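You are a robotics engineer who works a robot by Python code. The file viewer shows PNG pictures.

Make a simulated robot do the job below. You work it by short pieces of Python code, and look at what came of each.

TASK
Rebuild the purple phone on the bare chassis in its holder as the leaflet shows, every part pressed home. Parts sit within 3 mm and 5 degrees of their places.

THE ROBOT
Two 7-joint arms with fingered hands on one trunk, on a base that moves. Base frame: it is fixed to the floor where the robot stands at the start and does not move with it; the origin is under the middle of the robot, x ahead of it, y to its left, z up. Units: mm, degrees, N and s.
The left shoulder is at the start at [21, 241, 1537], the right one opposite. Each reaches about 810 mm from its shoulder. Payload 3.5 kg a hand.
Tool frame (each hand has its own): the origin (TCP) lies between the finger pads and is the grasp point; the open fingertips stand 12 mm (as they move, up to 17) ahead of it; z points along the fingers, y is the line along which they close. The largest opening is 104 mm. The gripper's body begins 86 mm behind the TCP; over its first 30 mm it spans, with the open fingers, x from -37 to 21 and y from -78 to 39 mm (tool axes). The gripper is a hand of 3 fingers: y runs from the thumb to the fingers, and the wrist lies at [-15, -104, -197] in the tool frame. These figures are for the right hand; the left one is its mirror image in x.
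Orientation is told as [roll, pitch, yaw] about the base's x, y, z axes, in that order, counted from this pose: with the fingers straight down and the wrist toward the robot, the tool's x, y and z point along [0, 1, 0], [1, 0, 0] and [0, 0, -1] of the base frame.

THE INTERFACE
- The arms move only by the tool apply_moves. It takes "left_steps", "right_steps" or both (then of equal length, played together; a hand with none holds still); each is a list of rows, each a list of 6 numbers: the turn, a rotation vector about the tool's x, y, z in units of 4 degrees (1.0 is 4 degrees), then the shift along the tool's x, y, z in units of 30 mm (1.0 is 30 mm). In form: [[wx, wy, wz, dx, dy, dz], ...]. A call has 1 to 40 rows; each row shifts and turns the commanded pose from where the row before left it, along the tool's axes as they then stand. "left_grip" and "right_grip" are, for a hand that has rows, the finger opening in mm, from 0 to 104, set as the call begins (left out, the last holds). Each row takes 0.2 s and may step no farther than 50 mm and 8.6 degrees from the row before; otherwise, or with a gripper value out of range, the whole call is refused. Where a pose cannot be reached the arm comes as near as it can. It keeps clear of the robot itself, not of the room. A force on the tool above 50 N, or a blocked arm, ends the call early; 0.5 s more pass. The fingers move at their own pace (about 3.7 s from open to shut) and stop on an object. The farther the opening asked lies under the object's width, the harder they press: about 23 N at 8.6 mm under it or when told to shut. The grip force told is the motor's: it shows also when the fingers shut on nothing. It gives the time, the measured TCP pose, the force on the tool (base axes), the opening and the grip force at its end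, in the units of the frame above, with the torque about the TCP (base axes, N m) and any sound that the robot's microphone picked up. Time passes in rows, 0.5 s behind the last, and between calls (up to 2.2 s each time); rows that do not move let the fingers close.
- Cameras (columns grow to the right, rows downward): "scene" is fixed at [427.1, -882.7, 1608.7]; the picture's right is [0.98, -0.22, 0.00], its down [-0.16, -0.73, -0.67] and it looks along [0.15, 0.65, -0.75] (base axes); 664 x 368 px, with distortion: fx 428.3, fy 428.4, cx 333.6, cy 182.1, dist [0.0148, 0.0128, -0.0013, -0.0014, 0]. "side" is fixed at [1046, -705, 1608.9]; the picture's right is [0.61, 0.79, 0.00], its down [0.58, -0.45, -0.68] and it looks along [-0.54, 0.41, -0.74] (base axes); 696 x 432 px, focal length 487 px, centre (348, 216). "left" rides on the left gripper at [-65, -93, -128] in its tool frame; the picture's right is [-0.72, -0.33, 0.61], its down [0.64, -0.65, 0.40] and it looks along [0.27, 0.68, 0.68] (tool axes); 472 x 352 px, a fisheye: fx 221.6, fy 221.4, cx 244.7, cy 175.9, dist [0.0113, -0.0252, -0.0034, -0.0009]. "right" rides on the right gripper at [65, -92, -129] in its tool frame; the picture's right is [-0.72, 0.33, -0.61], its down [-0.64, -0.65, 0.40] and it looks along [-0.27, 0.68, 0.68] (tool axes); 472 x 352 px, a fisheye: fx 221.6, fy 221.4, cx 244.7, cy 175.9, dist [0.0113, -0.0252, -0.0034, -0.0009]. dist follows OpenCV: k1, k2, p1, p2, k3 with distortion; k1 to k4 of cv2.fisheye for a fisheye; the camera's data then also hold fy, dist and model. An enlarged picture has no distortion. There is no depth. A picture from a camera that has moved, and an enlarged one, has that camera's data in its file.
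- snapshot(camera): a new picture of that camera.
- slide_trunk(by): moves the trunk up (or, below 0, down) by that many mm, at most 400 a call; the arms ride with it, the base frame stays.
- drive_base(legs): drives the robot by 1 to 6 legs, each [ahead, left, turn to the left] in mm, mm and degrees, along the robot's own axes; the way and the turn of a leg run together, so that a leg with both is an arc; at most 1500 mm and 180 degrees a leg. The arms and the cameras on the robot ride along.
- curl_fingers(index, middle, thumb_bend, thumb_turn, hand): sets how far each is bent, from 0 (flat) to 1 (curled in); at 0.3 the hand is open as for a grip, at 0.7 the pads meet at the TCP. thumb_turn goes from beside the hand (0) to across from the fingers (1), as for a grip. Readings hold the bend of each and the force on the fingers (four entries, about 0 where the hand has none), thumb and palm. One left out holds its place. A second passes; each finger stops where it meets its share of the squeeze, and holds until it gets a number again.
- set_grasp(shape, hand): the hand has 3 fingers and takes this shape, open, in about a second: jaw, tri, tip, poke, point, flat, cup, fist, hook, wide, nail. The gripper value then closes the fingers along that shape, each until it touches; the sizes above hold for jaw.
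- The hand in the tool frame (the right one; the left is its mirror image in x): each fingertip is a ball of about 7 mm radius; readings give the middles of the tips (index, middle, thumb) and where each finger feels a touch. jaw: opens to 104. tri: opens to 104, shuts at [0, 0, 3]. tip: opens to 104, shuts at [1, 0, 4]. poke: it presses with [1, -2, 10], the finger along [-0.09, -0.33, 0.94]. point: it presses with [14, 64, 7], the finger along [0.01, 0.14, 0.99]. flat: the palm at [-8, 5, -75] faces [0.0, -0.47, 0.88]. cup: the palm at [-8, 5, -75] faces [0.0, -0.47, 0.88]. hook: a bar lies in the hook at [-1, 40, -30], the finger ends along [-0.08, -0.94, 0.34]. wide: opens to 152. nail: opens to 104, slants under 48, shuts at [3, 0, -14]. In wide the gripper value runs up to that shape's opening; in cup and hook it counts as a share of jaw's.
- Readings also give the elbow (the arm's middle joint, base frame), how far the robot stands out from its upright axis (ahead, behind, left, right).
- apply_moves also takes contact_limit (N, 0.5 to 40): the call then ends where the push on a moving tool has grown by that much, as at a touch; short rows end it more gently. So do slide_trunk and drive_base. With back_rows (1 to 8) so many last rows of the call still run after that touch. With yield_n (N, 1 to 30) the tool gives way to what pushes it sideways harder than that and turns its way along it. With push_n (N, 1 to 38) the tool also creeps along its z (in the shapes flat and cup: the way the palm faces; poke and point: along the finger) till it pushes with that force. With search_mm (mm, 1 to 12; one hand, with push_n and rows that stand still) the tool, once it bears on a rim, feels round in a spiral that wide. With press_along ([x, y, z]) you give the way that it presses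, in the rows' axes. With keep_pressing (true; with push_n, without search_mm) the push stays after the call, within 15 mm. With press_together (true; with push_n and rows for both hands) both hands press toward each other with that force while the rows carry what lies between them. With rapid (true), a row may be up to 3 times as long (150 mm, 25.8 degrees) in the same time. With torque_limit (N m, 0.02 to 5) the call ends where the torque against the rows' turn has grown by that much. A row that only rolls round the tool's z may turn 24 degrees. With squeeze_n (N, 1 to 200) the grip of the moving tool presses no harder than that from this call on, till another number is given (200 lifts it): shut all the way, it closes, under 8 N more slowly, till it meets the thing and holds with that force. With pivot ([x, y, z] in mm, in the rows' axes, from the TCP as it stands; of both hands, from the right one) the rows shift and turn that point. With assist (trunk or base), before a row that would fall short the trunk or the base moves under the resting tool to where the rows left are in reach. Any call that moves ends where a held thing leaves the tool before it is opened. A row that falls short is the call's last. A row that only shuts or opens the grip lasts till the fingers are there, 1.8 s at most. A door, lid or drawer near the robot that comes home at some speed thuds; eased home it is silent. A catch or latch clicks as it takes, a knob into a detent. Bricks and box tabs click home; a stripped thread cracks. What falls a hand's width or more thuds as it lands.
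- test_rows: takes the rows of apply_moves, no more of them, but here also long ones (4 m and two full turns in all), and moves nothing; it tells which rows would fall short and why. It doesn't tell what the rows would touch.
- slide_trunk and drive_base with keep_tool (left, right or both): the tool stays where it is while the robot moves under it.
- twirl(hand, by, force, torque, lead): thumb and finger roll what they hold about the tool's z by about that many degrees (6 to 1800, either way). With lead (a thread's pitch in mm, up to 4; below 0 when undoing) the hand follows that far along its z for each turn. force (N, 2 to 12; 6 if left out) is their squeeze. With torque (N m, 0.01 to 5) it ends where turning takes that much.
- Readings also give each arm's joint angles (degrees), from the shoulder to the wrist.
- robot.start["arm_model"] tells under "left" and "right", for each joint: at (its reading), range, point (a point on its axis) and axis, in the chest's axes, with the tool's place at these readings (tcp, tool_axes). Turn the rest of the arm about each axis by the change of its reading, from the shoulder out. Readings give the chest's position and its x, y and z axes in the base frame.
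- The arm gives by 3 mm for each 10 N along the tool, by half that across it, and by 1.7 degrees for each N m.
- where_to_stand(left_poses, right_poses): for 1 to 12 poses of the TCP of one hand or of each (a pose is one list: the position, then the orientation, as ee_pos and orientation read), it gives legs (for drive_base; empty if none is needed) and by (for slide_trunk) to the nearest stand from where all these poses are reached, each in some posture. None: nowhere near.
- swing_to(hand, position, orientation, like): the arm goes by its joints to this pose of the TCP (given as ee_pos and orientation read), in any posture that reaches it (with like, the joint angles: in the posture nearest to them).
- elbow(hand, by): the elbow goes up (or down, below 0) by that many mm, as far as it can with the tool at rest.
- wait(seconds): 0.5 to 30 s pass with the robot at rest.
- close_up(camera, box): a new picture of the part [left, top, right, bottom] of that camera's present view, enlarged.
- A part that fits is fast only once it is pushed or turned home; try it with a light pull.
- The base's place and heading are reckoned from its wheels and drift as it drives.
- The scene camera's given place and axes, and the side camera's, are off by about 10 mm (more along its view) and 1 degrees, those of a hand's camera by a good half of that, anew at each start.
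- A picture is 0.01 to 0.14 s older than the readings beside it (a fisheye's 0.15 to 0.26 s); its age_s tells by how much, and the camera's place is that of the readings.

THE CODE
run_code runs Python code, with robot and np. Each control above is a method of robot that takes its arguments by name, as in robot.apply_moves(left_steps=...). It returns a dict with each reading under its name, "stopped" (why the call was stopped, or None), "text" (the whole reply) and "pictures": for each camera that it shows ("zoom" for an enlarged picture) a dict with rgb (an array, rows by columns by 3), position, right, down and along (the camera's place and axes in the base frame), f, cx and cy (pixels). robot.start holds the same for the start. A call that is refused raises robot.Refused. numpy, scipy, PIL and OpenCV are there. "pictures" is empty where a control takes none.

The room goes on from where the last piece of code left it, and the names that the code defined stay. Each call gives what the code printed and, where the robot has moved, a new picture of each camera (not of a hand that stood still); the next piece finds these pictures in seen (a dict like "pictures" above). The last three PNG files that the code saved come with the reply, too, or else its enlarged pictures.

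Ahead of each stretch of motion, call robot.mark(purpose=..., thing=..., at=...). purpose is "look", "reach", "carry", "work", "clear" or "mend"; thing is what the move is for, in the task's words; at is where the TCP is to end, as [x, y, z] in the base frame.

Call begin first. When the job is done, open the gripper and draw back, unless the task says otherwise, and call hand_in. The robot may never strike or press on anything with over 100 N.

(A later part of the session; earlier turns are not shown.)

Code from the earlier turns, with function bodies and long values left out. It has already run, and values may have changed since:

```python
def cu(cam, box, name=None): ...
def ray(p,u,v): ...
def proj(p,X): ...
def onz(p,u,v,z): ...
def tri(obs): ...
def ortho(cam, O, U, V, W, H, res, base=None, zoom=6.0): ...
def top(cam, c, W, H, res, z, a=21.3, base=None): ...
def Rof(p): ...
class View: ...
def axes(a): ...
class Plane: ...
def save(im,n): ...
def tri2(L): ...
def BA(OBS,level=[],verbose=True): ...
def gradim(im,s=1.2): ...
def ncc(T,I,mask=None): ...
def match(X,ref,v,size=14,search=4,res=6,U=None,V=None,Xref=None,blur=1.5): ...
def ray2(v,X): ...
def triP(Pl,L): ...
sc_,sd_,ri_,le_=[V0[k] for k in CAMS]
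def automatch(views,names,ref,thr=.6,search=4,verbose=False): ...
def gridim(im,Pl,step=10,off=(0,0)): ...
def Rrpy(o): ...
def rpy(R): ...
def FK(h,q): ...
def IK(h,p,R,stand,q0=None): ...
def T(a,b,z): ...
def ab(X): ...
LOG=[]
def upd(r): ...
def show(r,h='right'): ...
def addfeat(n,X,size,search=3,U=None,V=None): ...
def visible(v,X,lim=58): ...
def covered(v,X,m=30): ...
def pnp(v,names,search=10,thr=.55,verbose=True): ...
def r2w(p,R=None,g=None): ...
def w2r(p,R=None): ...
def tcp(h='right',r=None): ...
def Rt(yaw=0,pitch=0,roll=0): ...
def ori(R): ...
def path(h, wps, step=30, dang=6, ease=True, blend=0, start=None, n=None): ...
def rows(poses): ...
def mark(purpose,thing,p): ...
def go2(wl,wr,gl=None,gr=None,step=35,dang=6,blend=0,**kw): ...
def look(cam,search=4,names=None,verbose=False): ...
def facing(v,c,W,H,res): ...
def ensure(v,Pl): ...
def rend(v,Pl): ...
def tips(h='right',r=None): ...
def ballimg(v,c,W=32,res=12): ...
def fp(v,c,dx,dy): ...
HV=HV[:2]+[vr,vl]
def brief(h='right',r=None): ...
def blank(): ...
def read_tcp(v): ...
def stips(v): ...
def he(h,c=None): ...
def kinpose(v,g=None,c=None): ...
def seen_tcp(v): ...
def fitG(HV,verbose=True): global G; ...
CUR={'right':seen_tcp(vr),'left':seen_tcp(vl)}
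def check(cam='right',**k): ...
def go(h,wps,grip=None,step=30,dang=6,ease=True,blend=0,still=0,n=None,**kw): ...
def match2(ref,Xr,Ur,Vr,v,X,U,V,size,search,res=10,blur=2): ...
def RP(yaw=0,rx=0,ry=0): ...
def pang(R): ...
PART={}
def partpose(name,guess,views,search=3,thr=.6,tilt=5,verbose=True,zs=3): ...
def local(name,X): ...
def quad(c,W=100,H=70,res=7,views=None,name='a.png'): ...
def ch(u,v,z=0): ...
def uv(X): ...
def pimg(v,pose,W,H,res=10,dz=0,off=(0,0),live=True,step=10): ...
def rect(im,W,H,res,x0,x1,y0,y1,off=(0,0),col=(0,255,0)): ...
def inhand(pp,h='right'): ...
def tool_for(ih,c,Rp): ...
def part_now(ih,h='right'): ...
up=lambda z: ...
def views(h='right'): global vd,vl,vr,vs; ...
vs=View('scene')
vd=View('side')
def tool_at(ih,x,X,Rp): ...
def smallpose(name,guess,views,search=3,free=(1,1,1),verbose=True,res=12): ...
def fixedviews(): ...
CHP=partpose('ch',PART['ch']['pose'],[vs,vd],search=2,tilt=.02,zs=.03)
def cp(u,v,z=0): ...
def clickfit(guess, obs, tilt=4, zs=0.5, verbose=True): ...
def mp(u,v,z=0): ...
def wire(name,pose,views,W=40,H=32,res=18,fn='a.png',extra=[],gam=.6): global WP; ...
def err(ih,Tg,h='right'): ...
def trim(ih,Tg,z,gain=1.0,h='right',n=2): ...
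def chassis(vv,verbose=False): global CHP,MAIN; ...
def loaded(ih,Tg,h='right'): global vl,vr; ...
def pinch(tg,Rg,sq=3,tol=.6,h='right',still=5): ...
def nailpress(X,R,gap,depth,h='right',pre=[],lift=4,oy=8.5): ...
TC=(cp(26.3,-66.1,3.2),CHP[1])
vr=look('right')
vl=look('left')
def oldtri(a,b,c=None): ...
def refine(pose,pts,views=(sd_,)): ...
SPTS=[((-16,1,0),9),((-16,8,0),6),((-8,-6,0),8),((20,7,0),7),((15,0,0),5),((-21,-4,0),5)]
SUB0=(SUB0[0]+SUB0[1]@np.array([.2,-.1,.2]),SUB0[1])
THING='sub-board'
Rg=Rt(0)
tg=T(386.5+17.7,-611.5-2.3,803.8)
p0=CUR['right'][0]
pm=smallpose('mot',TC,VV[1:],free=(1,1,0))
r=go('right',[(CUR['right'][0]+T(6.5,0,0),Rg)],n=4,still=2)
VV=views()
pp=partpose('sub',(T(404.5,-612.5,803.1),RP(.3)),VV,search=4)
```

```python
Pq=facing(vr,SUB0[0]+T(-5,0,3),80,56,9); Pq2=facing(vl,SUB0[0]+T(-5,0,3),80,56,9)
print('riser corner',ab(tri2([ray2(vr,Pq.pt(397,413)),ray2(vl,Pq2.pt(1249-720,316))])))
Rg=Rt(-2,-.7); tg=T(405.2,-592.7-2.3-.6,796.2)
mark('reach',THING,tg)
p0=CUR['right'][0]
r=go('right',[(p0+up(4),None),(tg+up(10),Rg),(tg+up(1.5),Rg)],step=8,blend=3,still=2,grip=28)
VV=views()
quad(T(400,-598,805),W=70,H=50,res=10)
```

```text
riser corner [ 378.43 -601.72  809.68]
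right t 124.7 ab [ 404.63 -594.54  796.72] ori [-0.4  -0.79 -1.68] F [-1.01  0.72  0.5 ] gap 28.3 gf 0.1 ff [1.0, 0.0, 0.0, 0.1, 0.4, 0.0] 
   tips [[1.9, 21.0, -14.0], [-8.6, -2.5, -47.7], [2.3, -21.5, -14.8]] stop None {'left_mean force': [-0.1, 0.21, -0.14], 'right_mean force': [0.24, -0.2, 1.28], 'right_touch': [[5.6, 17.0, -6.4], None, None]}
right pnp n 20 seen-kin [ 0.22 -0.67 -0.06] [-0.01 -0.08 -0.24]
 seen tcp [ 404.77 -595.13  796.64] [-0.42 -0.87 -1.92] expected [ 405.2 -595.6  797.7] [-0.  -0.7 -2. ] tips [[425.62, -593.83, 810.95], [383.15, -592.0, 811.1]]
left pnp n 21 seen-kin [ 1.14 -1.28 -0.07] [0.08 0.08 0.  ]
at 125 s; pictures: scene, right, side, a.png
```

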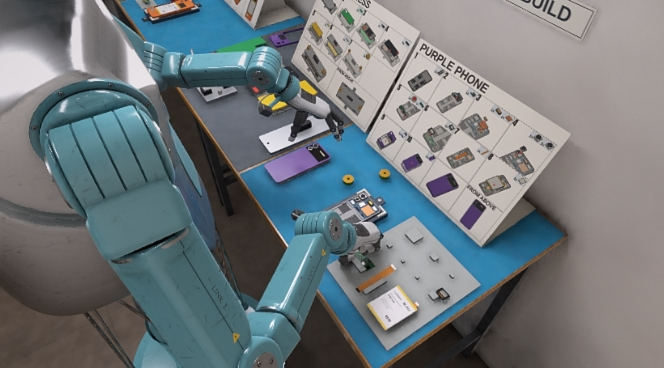

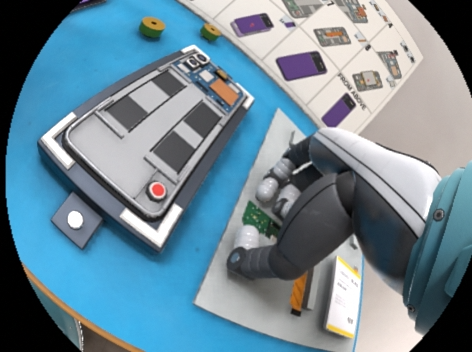

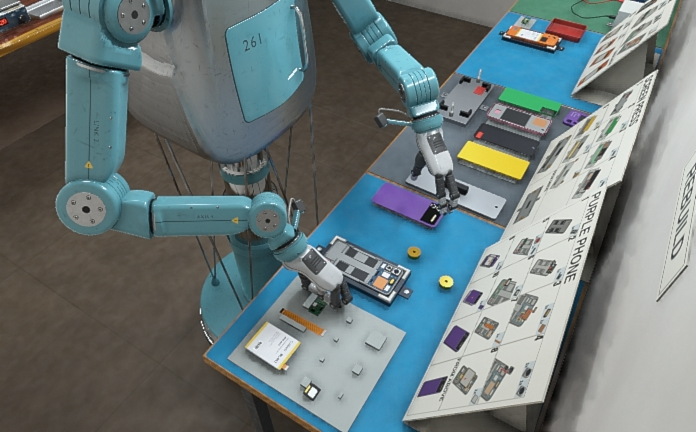

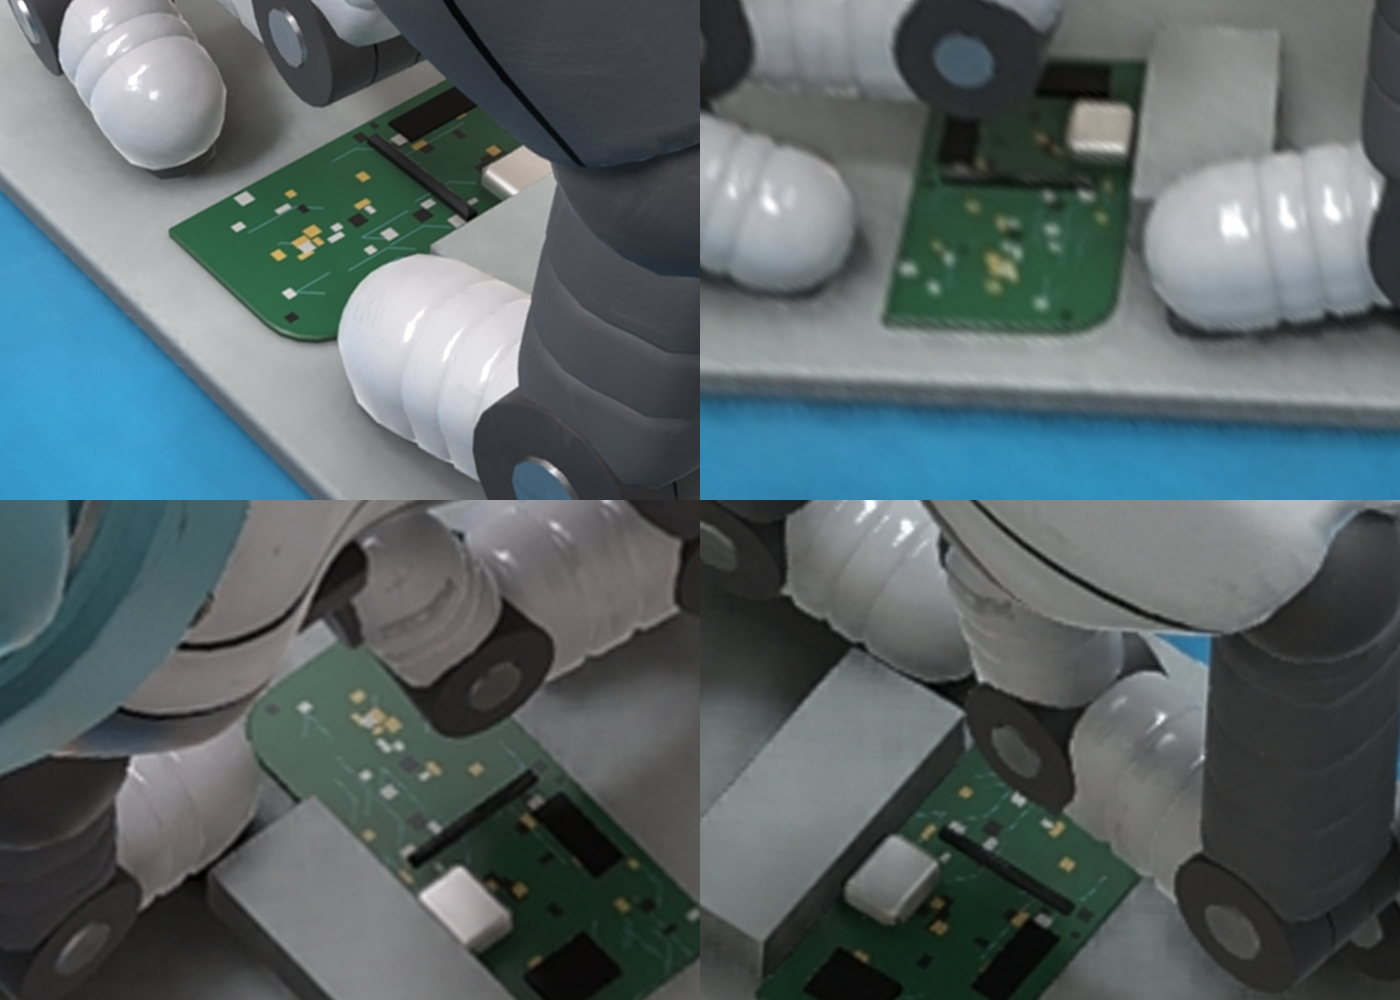

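```python
SUBF=pp
r=go('right',[(CUR['right'][0]+T(0,-1.4,-1.2),None)],n=1,grip=0,still=5,squeeze_n=5)
vr=look('right'); vl=look('left'); vs,vd=fixedviews()
pp=partpose('sub',SUBF,[vr,vl,vs,vd],search=3)
quad(T(402,-602,805),W=70,H=50,res=10)
```

```text
right t 126.3 ab [ 404.91 -595.5   797.22] ori [-0.4  -0.79 -1.78] F [-0.72 -0.47  3.4 ] gap 18.0 gf 4.9 ff [6.1, 0.0, 0.1, 0.0, 6.8, 0.1] 
   tips [[3.0, 14.7, -13.9], [-8.9, -2.9, -54.9], [2.5, -17.7, -15.6]] stop None {'left_mean force': [-0.13, -0.02, 0.26], 'right_mean force': [-0.34, 0.09, 2.97], 'right_touch': [[0.7, 11.9, -8.0], None, [-1.3, -12.3, -7.9]]}
right pnp n 20 seen-kin [ 0.05 -0.78 -0.88] [-0.05 -0.11 -0.16]
left pnp n 21 seen-kin [ 1.18 -1.15 -0.05] [0.07 0.06 0.01]
sub at [ 404.05 -613.13  803.42] angles [ 0.15 -0.07 -0.7 ] [(0, 'ri', 0.8, 0.02), (0, 'le', 0.93, 0.04), (0, 'sc', 0.73, 0.09), (1, 'ri', 0.95, 0.03), (1, 'le', 0.75, 0.09), (2, 'sc', 0.79, 0.09), (2, 'si', 0.8, 0.03), (3, 'le', 0.72, 0.18), (3, 'sc', 0.95, 0.16), (3, 'si', 0.85, 0.06), (4, 'ri', 0.65, 0.05), (4, 'le', 0.92, 0.02), (4, 'sc', 0.86, 0.05), (5, 'ri', 0.99, 0.05), (5, 'le', 0.94, 0.05), (5, 'sc', 0.95, 0.07), (5, 'si', 0.98, 0.03), (6, 'le', 0.86, 0.12), (6, 'sc', 0.86, 0.12), (6, 'si', 0.96, 0.08)]
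at 126 s; pictures: scene, right, side, a.png
```

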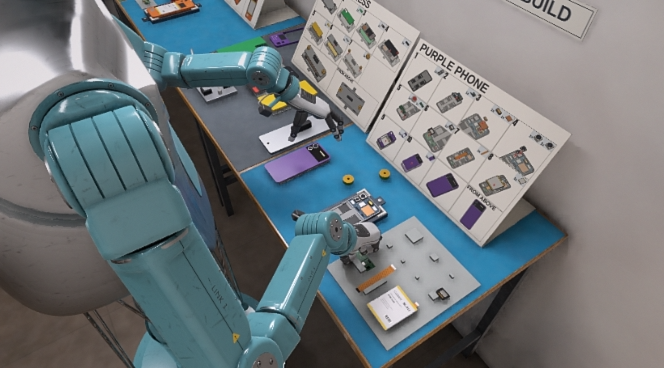

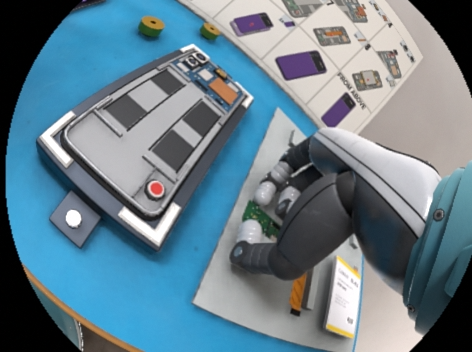

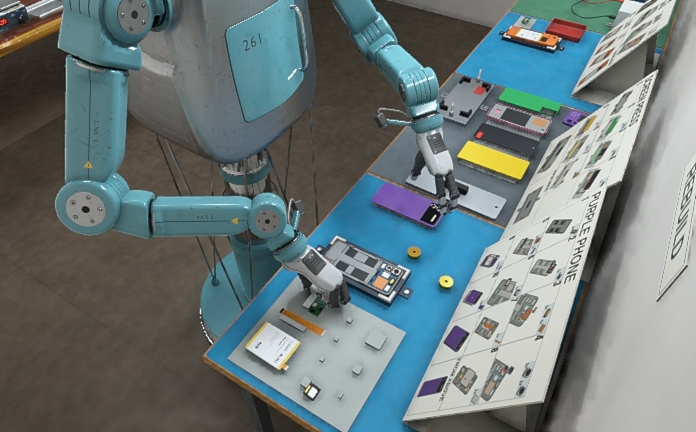

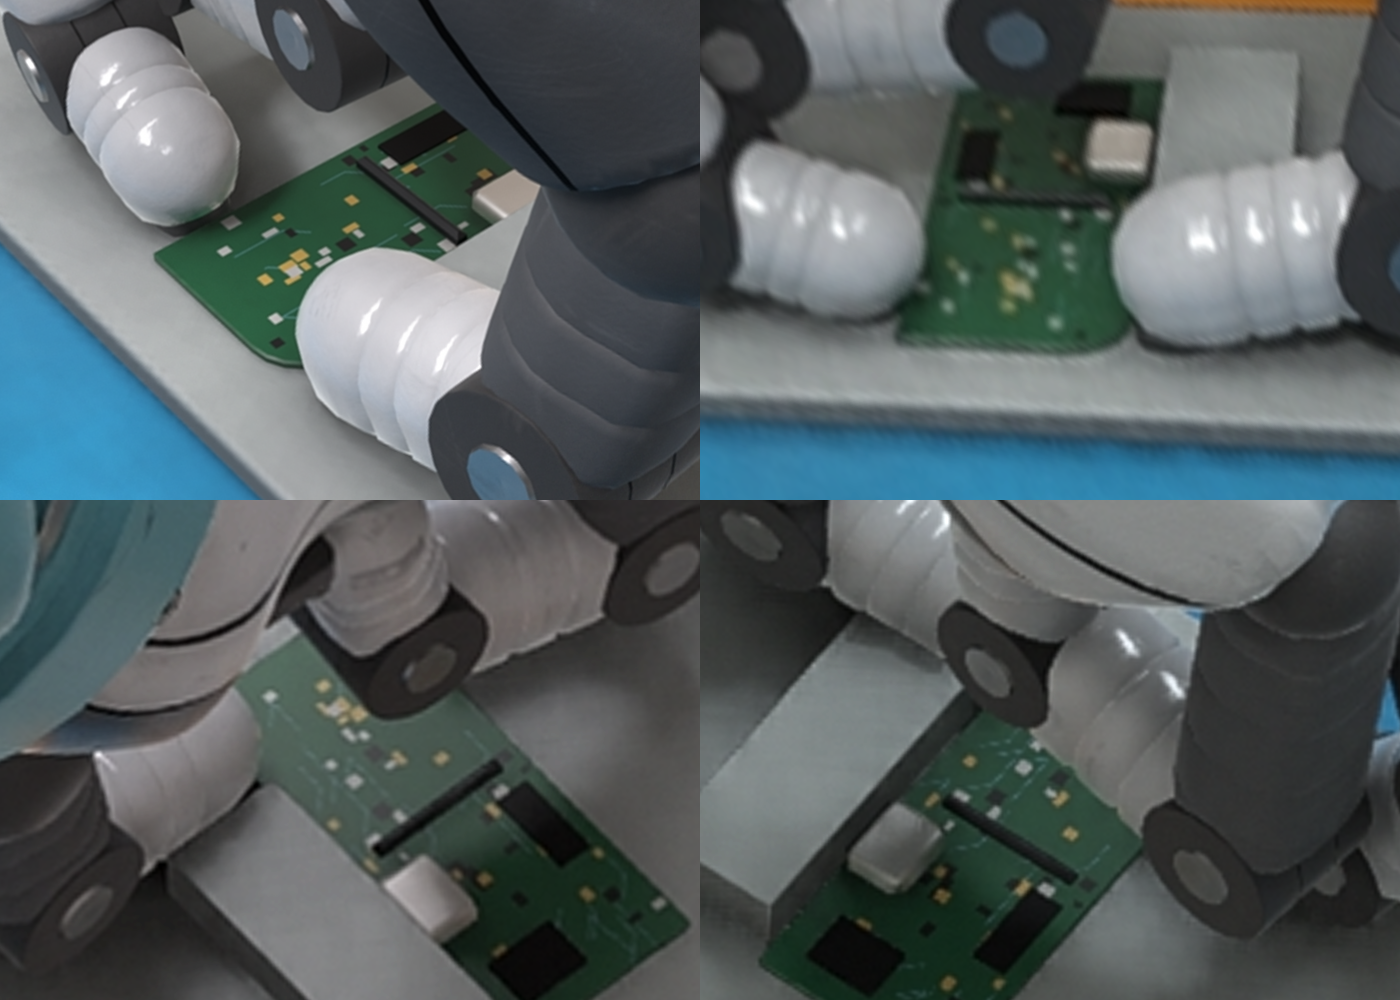

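```python
import inspect
brief('right')
vr=look('right'); vl=look('left'); vs=View('scene'); vd=View('side')
pp=partpose('sub',pp,[vr,vl,vs,vd])
wire('sub',pp,[vr,vl,vs,vd],W=80,H=60,res=8)
```

```text
right t 126.3 ab [ 404.91 -595.5   797.22] ori [-0.4  -0.79 -1.78] F [-0.72 -0.47  3.4 ] gap 18.0 gf 4.9 ff [6.1, 0.0, 0.1, 0.0, 6.8, 0.1] 
   tips [[3.0, 14.7, -13.9], [-8.9, -2.9, -54.9], [2.5, -17.7, -15.6]] stop None {'left_mean force': [-0.13, -0.02, 0.26], 'right_mean force': [-0.34, 0.09, 2.97], 'right_touch': [[0.7, 11.9, -8.0], None, [-1.3, -12.3, -7.9]]}
right pnp n 20 seen-kin [ 0.05 -0.79 -0.87] [-0.05 -0.11 -0.15]
left pnp n 21 seen-kin [ 1.18 -1.15 -0.06] [0.07 0.06 0.01]
sub at [ 404.04 -613.13  803.42] angles [ 0.13 -0.11 -0.72] [(0, 'ri', 0.79, 0.03), (0, 'le', 0.94, 0.05), (0, 'sc', 0.73, 0.09), (1, 'ri', 0.95, 0.02), (1, 'le', 0.76, 0.1), (2, 'sc', 0.8, 0.09), (2, 'si', 0.78, 0.03), (3, 'le', 0.73, 0.18), (3, 'sc', 0.95, 0.15), (3, 'si', 0.85, 0.07), (4, 'ri', 0.64, 0.05), (4, 'le', 0.92, 0.03), (4, 'sc', 0.86, 0.06), (5, 'ri', 0.99, 0.05), (5, 'le', 0.94, 0.05), (5, 'sc', 0.95, 0.07), (5, 'si', 0.97, 0.03), (6, 'le', 0.87, 0.15), (6, 'sc', 0.86, 0.11), (6, 'si', 0.95, 0.06)]
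at 126 s; pictures: a.png
```

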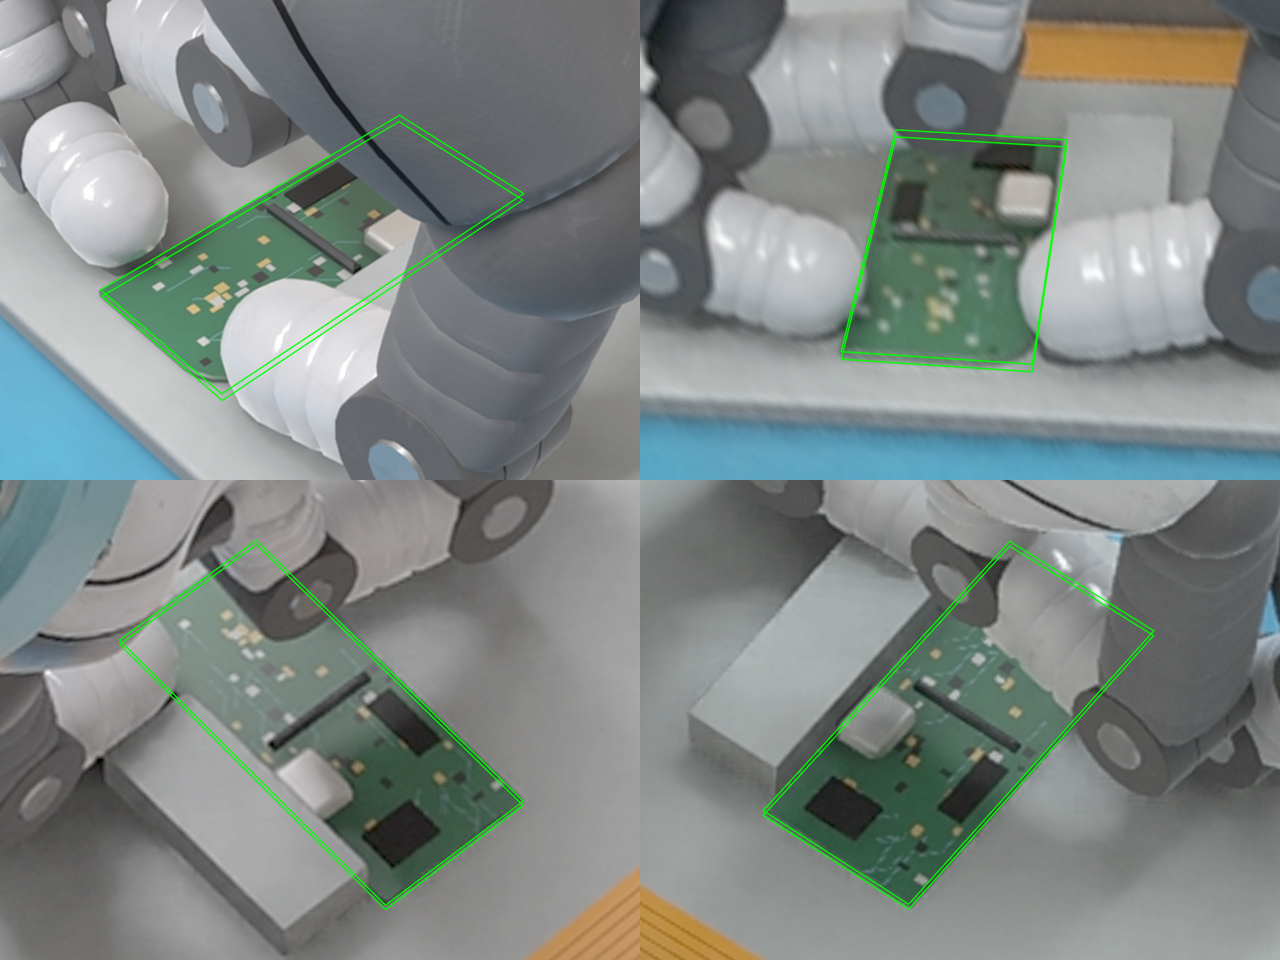

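```python
THING='sub-board'
mark('carry','sub-board',cp(-7.6-17,-66.5,-7))
p0=CUR['right'][0]
A_=T(1,0,800)-T(0,0,800); B_=T(0,1,800)-T(0,0,800)
r=go('right',[(p0+up(4)+A_*.6,None),(p0+up(24)+A_*1.5,None)],step=6,still=2)
vv=views()
pp=partpose('sub',(pp[0]+up(22.5)+A_*1.5,pp[1]),vv,search=5)
wire('sub',pp,vv,W=80,H=60,res=8)
```

```text
right t 127.4 ab [ 405.69 -596.    807.92] ori [-0.4  -0.79 -1.78] F [-0.76 -0.56  0.4 ] gap 7.7 gf 0.0 ff [0.0, 0.0, 0.0, 0.0, 0.1, 0.0] 
   tips [[3.0, 8.9, -12.8], [-9.5, -4.2, -48.5], [1.7, -12.2, -15.0]] stop stopped in row 4 (right hand): the held thing left the tool; the commanded pose is now the measured one {'stopped in row 4 (right hand)': 'the held thing left the tool; the commanded pose is now the measured one'}
right pnp n 20 seen-kin [ 1.41 -0.43 -0.33] [-0.   -0.08 -0.17]
 seen tcp [ 407.05 -596.37  807.57] [-0.4  -0.87 -1.95] expected [ 405.76 -596.53  807.97] [-0.42 -0.87 -1.92] tips [[415.85, -593.58, 820.48], [394.69, -594.14, 822.37]]
left pnp n 21 seen-kin [ 1.13 -1.24 -0.09] [0.08 0.07 0.  ]
sub at [ 405.54 -613.13  825.92] angles [ 0.13 -0.11 -0.72] []
at 127 s; pictures: scene, right, side, a.png
```

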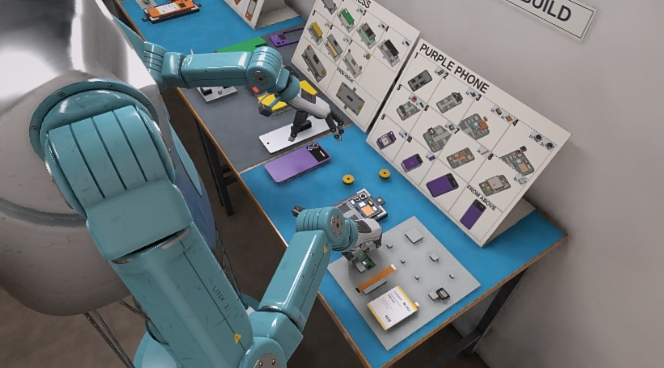

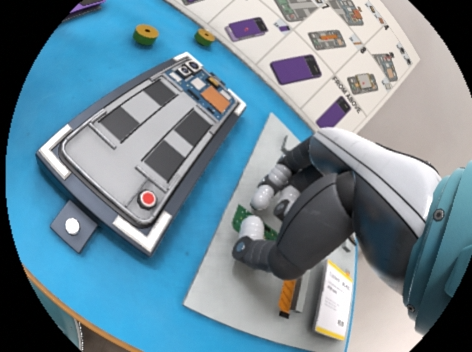

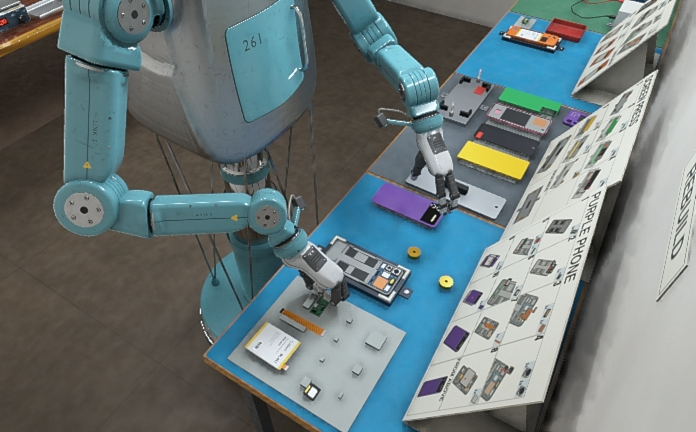

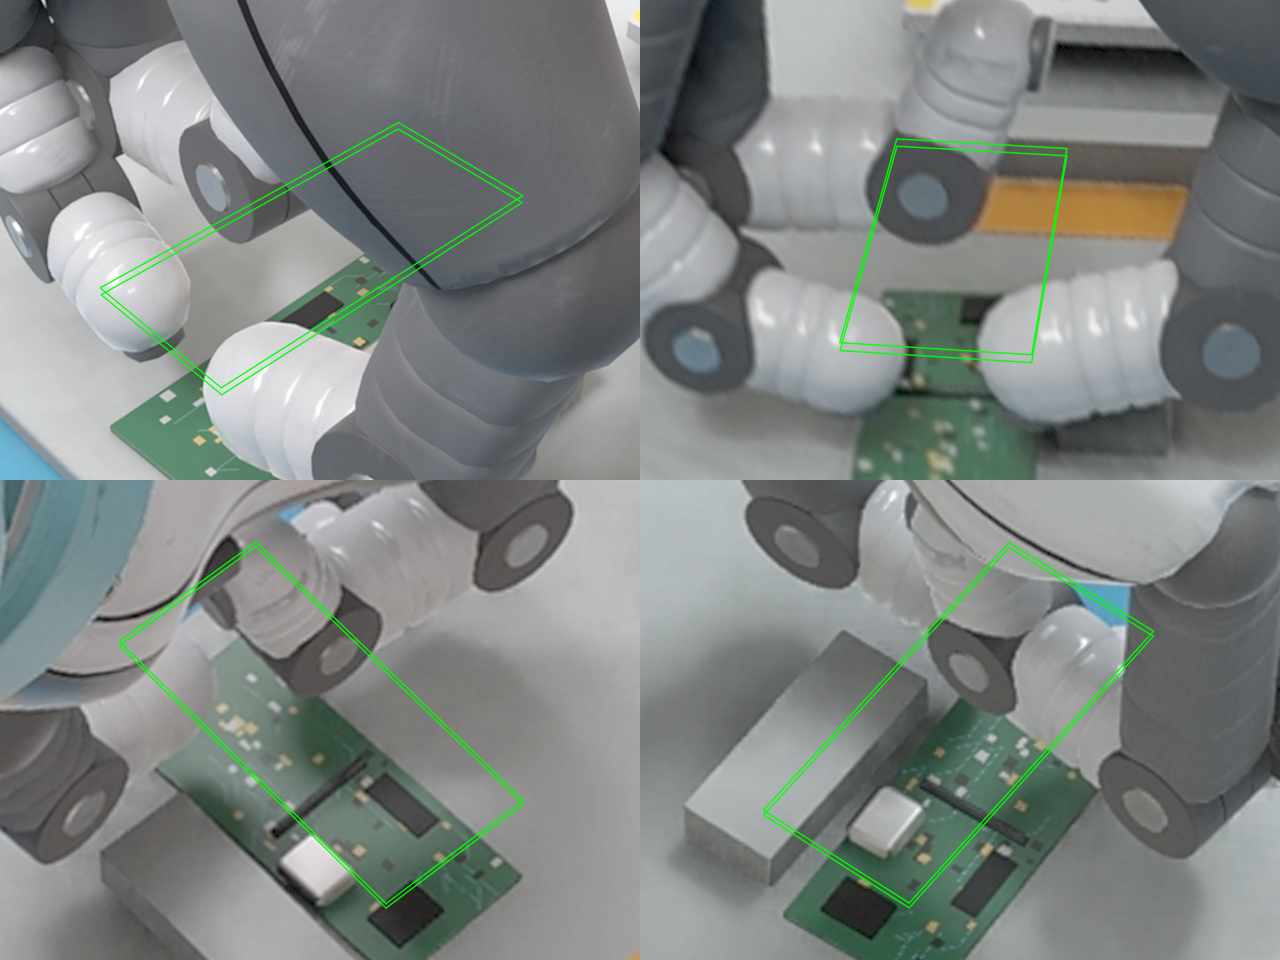

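```python
pp=partpose('sub',(T(406,-613.13,803.42),RP(-.7)),vv,search=7)
wire('sub',pp,vv,W=90,H=70,res=7)
print(LOG[-1]['text'][:1500])
```

```text
sub at [ 406.23 -612.29  803.42] angles [0.49 0.02 2.22] [(0, 'le', 0.94, 0.05), (0, 'sc', 0.96, 0.08), (1, 'ri', 0.77, 0.07), (1, 'le', 0.95, 0.02), (2, 'le', 0.78, 0.03), (2, 'sc', 0.85, 0.06), (2, 'si', 0.9, 0.05), (3, 'ri', 0.95, 0.05), (3, 'sc', 0.92, 0.05), (3, 'si', 0.89, 0.09), (4, 'ri', 0.99, 0.06), (4, 'le', 0.93, 0.01), (5, 'le', 0.9, 0.02), (5, 'sc', 0.87, 0.07), (5, 'si', 0.94, 0.05), (6, 'le', 0.69, 0.14), (6, 'sc', 0.82, 0.11), (6, 'si', 0.97, 0.08)]
time_s: 127.4
left_ee_pos: [558.6, -110.1, 881.6]
left_orientation: [-0.1, -0.1, -9.4]
left_force: [0.3, -0.7, 0.2]
left_ft_torque: [-0.05, 0.0, 0.0]
left_finger_gap: 103.2
left_grip_force: 0.1
left_shape: jaw
left_bend: [0.3, 0.3, 0.3, 0.97]
left_finger forces: [0.0, 0.0, 0.1, 0.1, 0.0, 0.1]
left_fingertips: [[-6.1, 57.8, 3.2], [11.0, 58.4, 4.1], [0.2, -58.7, 2.0]]
left_joint angles: [26.4, 20.9, -43.8, 99.6, 21.0, -65.6, 16.6]
left_elbow: [201.4, 25.8, 1048.0]
right_ee_pos: [596.8, -420.0, 808.3]
right_orientation: [-0.4, -0.8, 18.9]
right_force: [-0.5, -0.8, 0.4]
right_ft_torque: [-0.02, -0.03, -0.01]
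right_finger_gap: 7.7
right_grip_force: 0.0
right_shape: nail
right_bend: [0.75, 0.94, 0.5, 1.0]
right_finger forces: [0.0, 0.0, 0.0, 0.0, 0.1, 0.0]
right_fingertips: [[3.0, 8.9, -12.8], [-9.5, -4.2, -48.5], [1.7, -12.2, -15.0]]
right_joint angles: [2.0, 34.7, -34.6, 108.5, -0.9, -59.1, 49.0]
right_elbow: [348.9, -697.2, 1049.1]
right joints allow a turn about the tool's z of: [80.0, -230.0]
trunk travel left (down, up): [-402.0, 352.0]
robot x, y, heading: [150.1, -344.0, 20.8]
stands out: [538.0, 240.0, 402.0, 475.0]
chest position: [173.6, -337.4, 1308.4]
chest axes: [[0.9346, 0.3505, -0.0604], [-0.3511, 0.9363, 0.0001], [0.0566, 0.0212, 0.9982]]
stopped in row 4 (right hand): the held thing left the tool; the commanded pose is now the measured one
at 127 s; pictures: a.png
```

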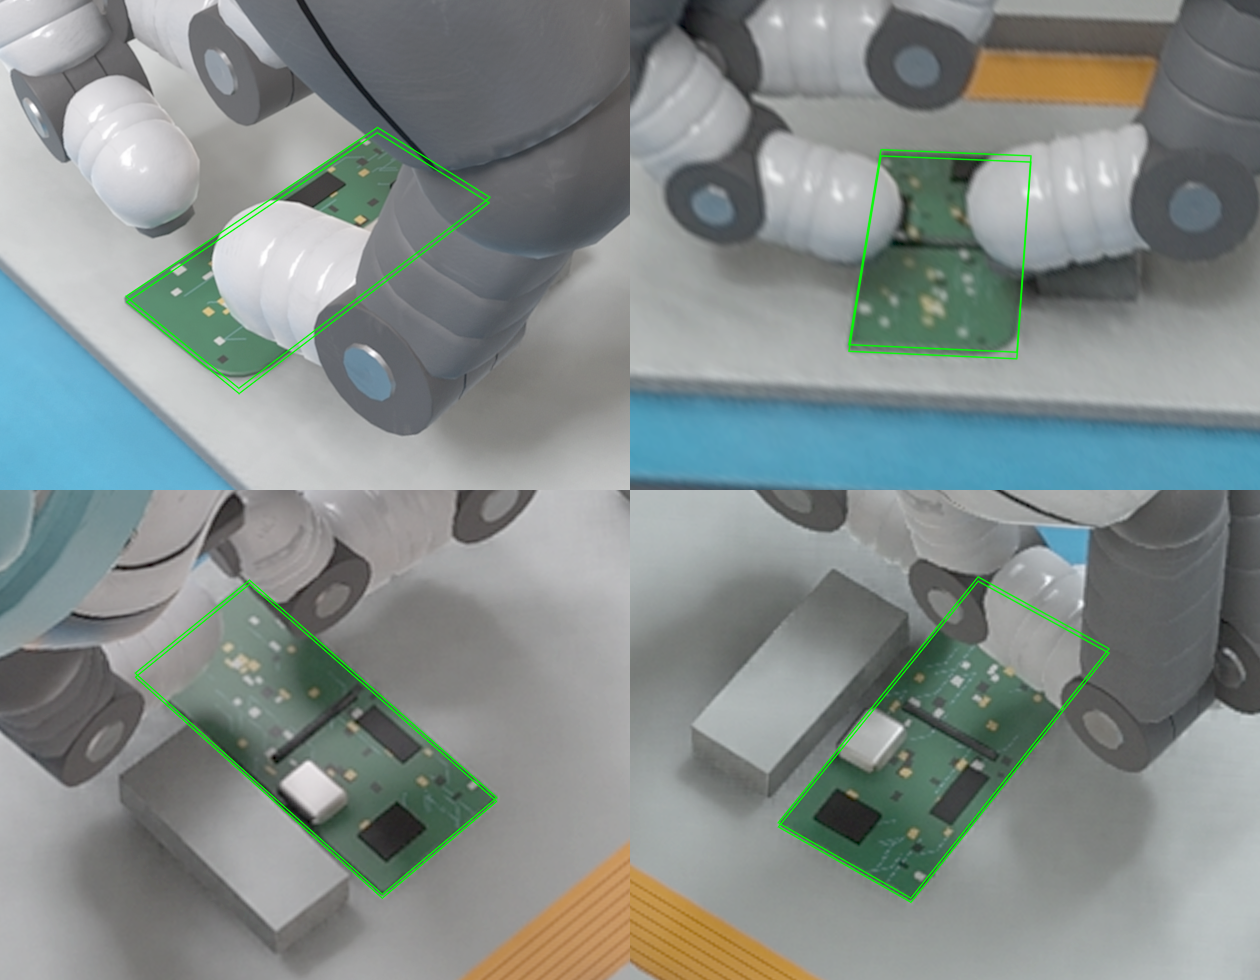

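```python
tg=T(406.2,-596.4,796.2); Rg=Rt(-1.5,-1.0,0)
mark('mend','sub-board',tg)
r=go('right',[(tg+up(7),Rg)],grip=28,n=3)
r=go('right',[(tg,Rg)],n=3,still=1)
vr=look('right'); vl=look('left'); print(ab(seen_tcp(vr)[0]),ab(stips(vr)))
pp=partpose('sub',pp,[vr,vl],search=2,verbose=False); print(ab(pp[0]),pang(pp[1]))
quad(T(405.5,-594,805),60,40,10,views=[vr,vl])
```

```text
right t 128.4 ab [ 404.43 -595.64  804.12] ori [ 0.1  -0.89 -1.28] F [ 0.34 -0.24  0.1 ] gap 28.3 gf 0.1 ff [0.1, 0.0, 0.1, 0.0, 0.1, 0.1] 
   tips [[2.4, 21.1, -13.9], [-8.1, -3.3, -46.6], [2.0, -22.0, -15.0]] stop None {}
right t 129.3 ab [ 406.25 -596.21  796.92] ori [-0.   -0.89 -1.38] F [0.76 0.56 0.3 ] gap 28.7 gf 0.1 ff [0.1, 0.1, 0.0, 0.0, 0.8, 0.0] 
   tips [[2.4, 21.1, -13.9], [-8.1, -3.3, -46.6], [2.4, -21.6, -13.8]] stop None {'right_touch': [None, None, [-4.9, -26.1, -14.4]]}
right pnp n 20 seen-kin [-0.4  -0.86  1.23] [-0.07 -0.21 -0.06]
left pnp n 21 seen-kin [ 1.15 -1.34 -0.07] [0.08 0.08 0.01]
[ 405.87 -597.07  798.12] [[ 426.76 -595.18  812.42]
 [ 401.47 -605.01  844.65]
 [ 384.08 -594.11  811.5 ]]
[ 406.18 -612.23  803.44] [ 0.39 -0.01  2.19]
at 129 s; pictures: scene, right, side, a.png
```

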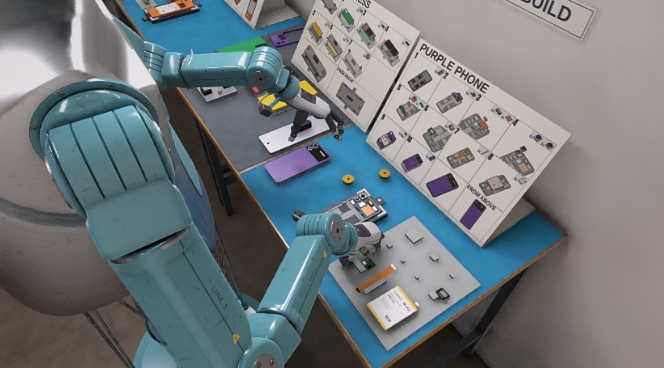

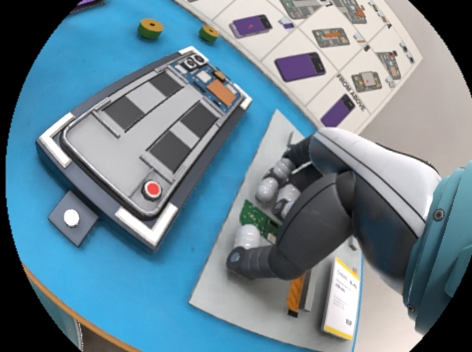

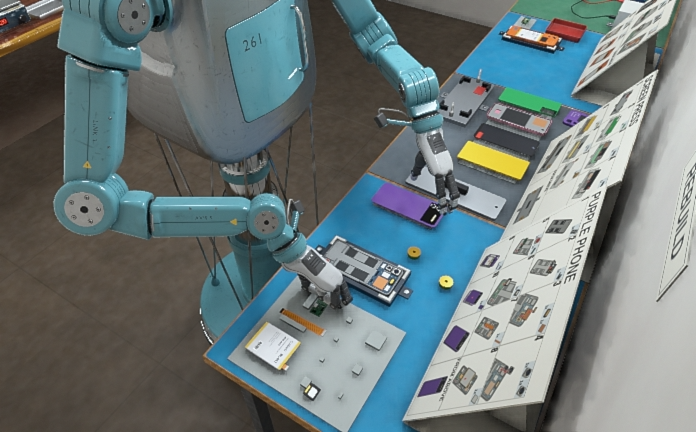

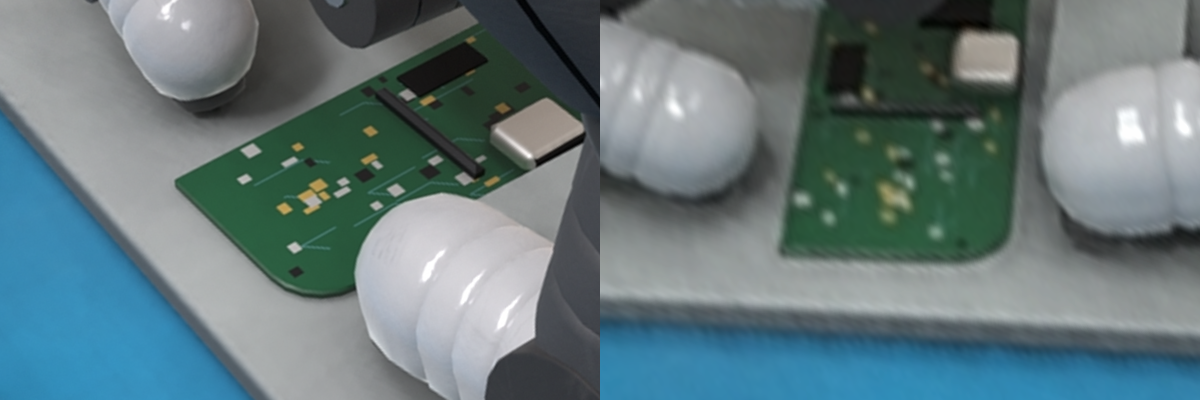

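```python
r=go('right',[(CUR['right'][0]+B_*.5,None)],n=1,grip=0,still=6,squeeze_n=4,push_n=2)
vr=look('right'); print(ab(seen_tcp(vr)[0]),ab(stips(vr)), ab(CUR['right'][0]))
```

```text
right t 132.5 ab [ 405.91 -595.13  795.82] ori [ 0.1  -0.89 -1.38] F [ 0.48  0.13 -0.3 ] gap 2.8 gf 3.4 ff [0.1, 0.0, 0.1, 0.1, 0.1, 0.1] 
   tips [[3.8, 8.8, -14.8], [-8.2, -3.9, -53.8], [3.0, -4.7, -16.0]] stop stopped in row 4 (right hand): the held thing left the tool; the commanded pose is now the measured one {'left_mean force': [-0.12, 0.27, -0.4], 'right_mean force': [-0.29, 0.2, 0.78], 'stopped in row 4 (right hand)': 'the held thing left the tool; the commanded pose is now the measured one'}
right pnp n 20 seen-kin [ 0.21 -0.7   0.61] [-0.13 -0.23 -0.08]
[ 406.15 -595.83  796.42] [[ 414.75 -592.24  811.39]
 [ 400.99 -603.88  850.14]
 [ 401.21 -592.7   812.32]] [ 405.91 -595.13  795.82]
at 132 s; pictures: scene, right, side, 2344_zoom.png, 2345_zoom.png, 2346_zoom.png
```

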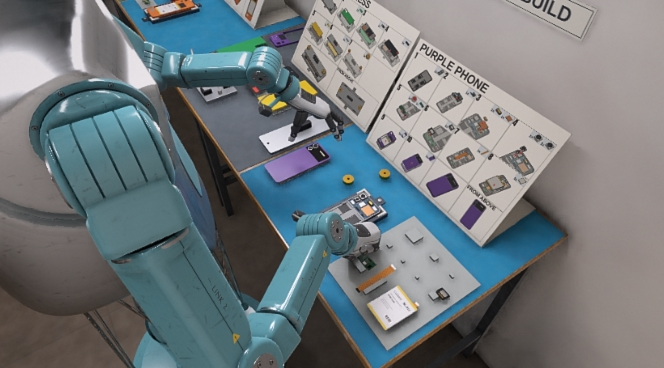

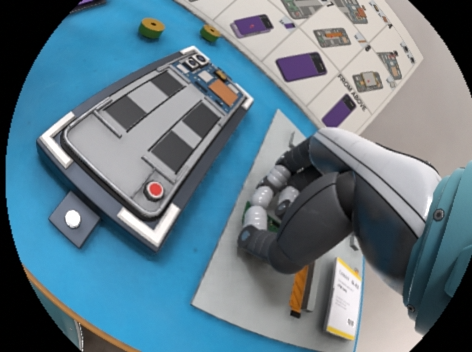

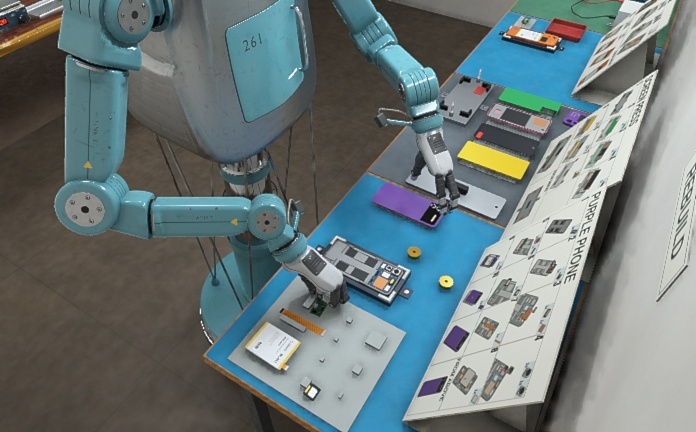

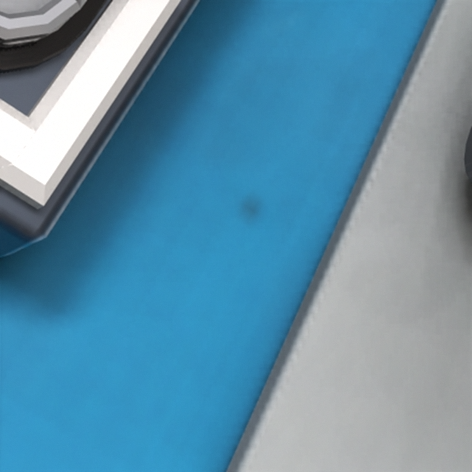

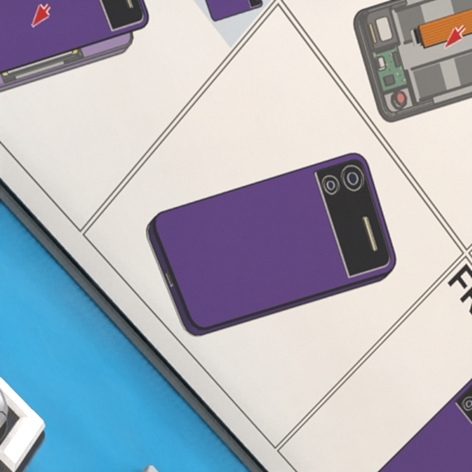

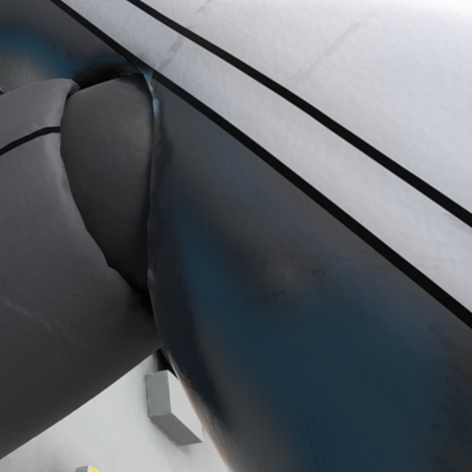

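```python
vv=views()
pp=partpose('sub',pp,vv,search=7)
wire('sub',pp,vv,W=90,H=70,res=7)
```

```text
right pnp n 20 seen-kin [ 0.21 -0.7   0.61] [-0.13 -0.23 -0.08]
 seen tcp [ 406.15 -595.83  796.42] [-0.03 -1.12 -1.46] expected [ 405.91 -595.13  795.82] [ 0.  -1.  -1.5] tips [[414.75, -592.24, 811.39], [401.21, -592.69, 812.32]]
left pnp n 21 seen-kin [ 1.16 -1.35 -0.08] [0.08 0.08 0.  ]
sub at [ 405.98 -612.57  803.61] angles [-0.29 -0.28  5.24] [(2, 'sc', 0.85, 0.02), (3, 'sc', 0.94, 0.11), (3, 'si', 0.91, 0.06), (5, 'sc', 0.87, 0.04), (5, 'si', 0.71, 0.11), (6, 'le', 0.69, 0.09), (6, 'sc', 0.84, 0.16), (6, 'si', 0.97, 0.08)]
at 132 s; pictures: a.png
```

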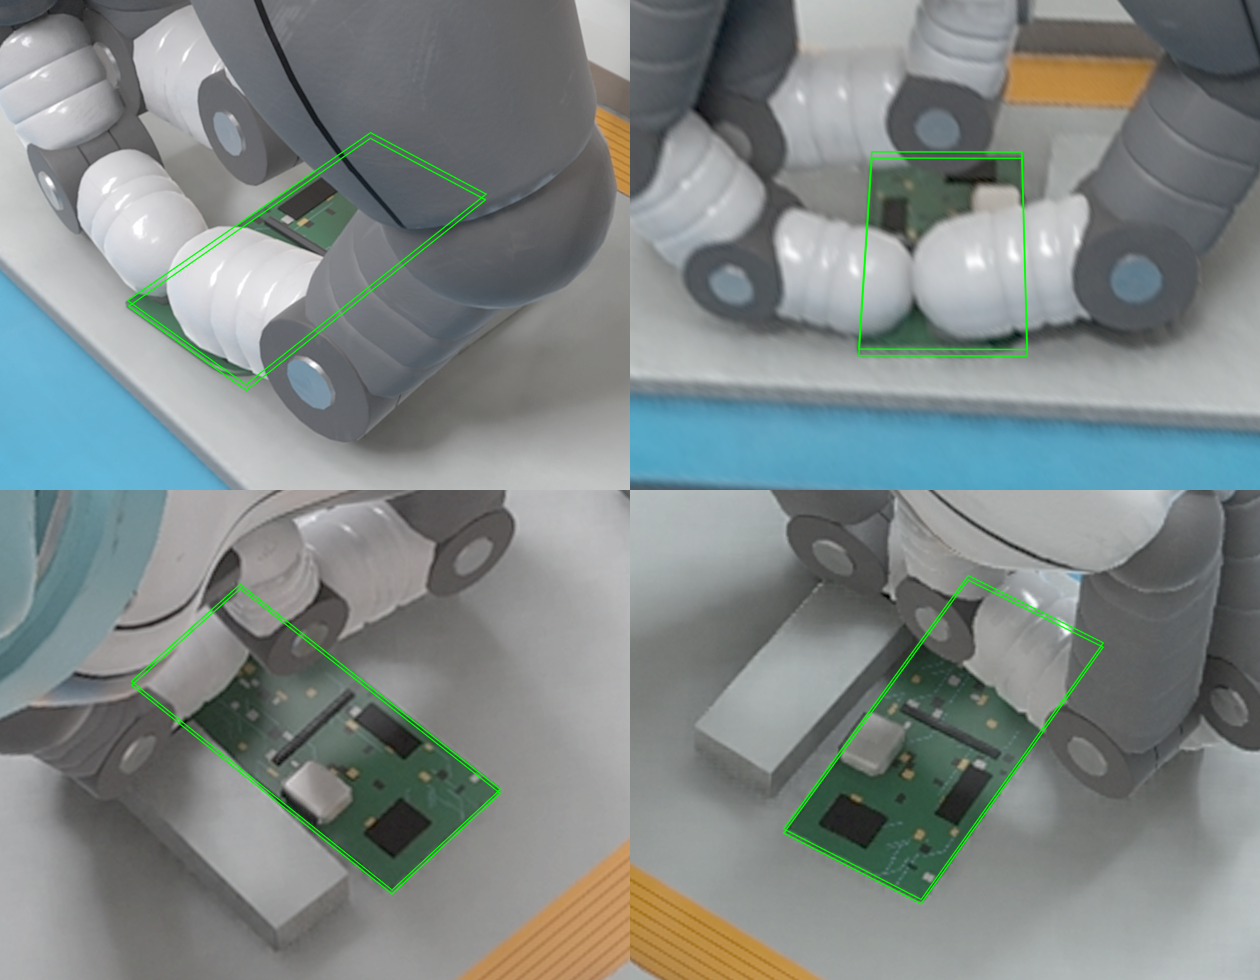

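```python
p0=CUR['right'][0]
mark('mend','sub-board',p0+B_*20)
r=go('right',[(p0-up(1.7)-B_*.5,None),(p0-up(1.7)+B_*4.5,None)],n=4,still=2)
vl=look('left'); vs=View('scene'); vd=View('side')
pp=partpose('sub',(pp[0]+B_*2,pp[1]),[vl,vs,vd],search=5)
```

```text
right t 133.8 ab [ 405.32 -590.73  797.32] ori [-0.   -1.09 -1.48] F [ 0.79 -0.74  3.2 ] gap 0.9 gf 3.9 ff [0.0, 0.1, 0.0, 0.1, 0.0, 0.0] 
   tips [[3.5, 8.0, -14.7], [-9.2, -3.1, -55.2], [3.0, -4.7, -16.0]] stop None {'left_mean force': [-0.21, 0.01, -0.28], 'right_mean force': [0.41, -0.63, 2.56]}
left pnp n 21 seen-kin [ 1.12 -1.23 -0.06] [0.08 0.07 0.  ]
sub at [ 405.16 -608.59  803.4 ] angles [-1.22 -0.09  5.49] [(2, 'sc', 0.6, 0.1), (3, 'le', 0.68, 0.15), (3, 'sc', 0.93, 0.22), (3, 'si', 0.89, 0.05), (5, 'sc', 0.82, 0.06), (5, 'si', 0.89, 0.08), (6, 'le', 0.85, 0.02), (6, 'sc', 0.84, 0.09), (6, 'si', 0.97, 0.09)]
at 134 s; pictures: scene, right, side, 2400_zoom.png, 2401_zoom.png, 2402_zoom.png
```

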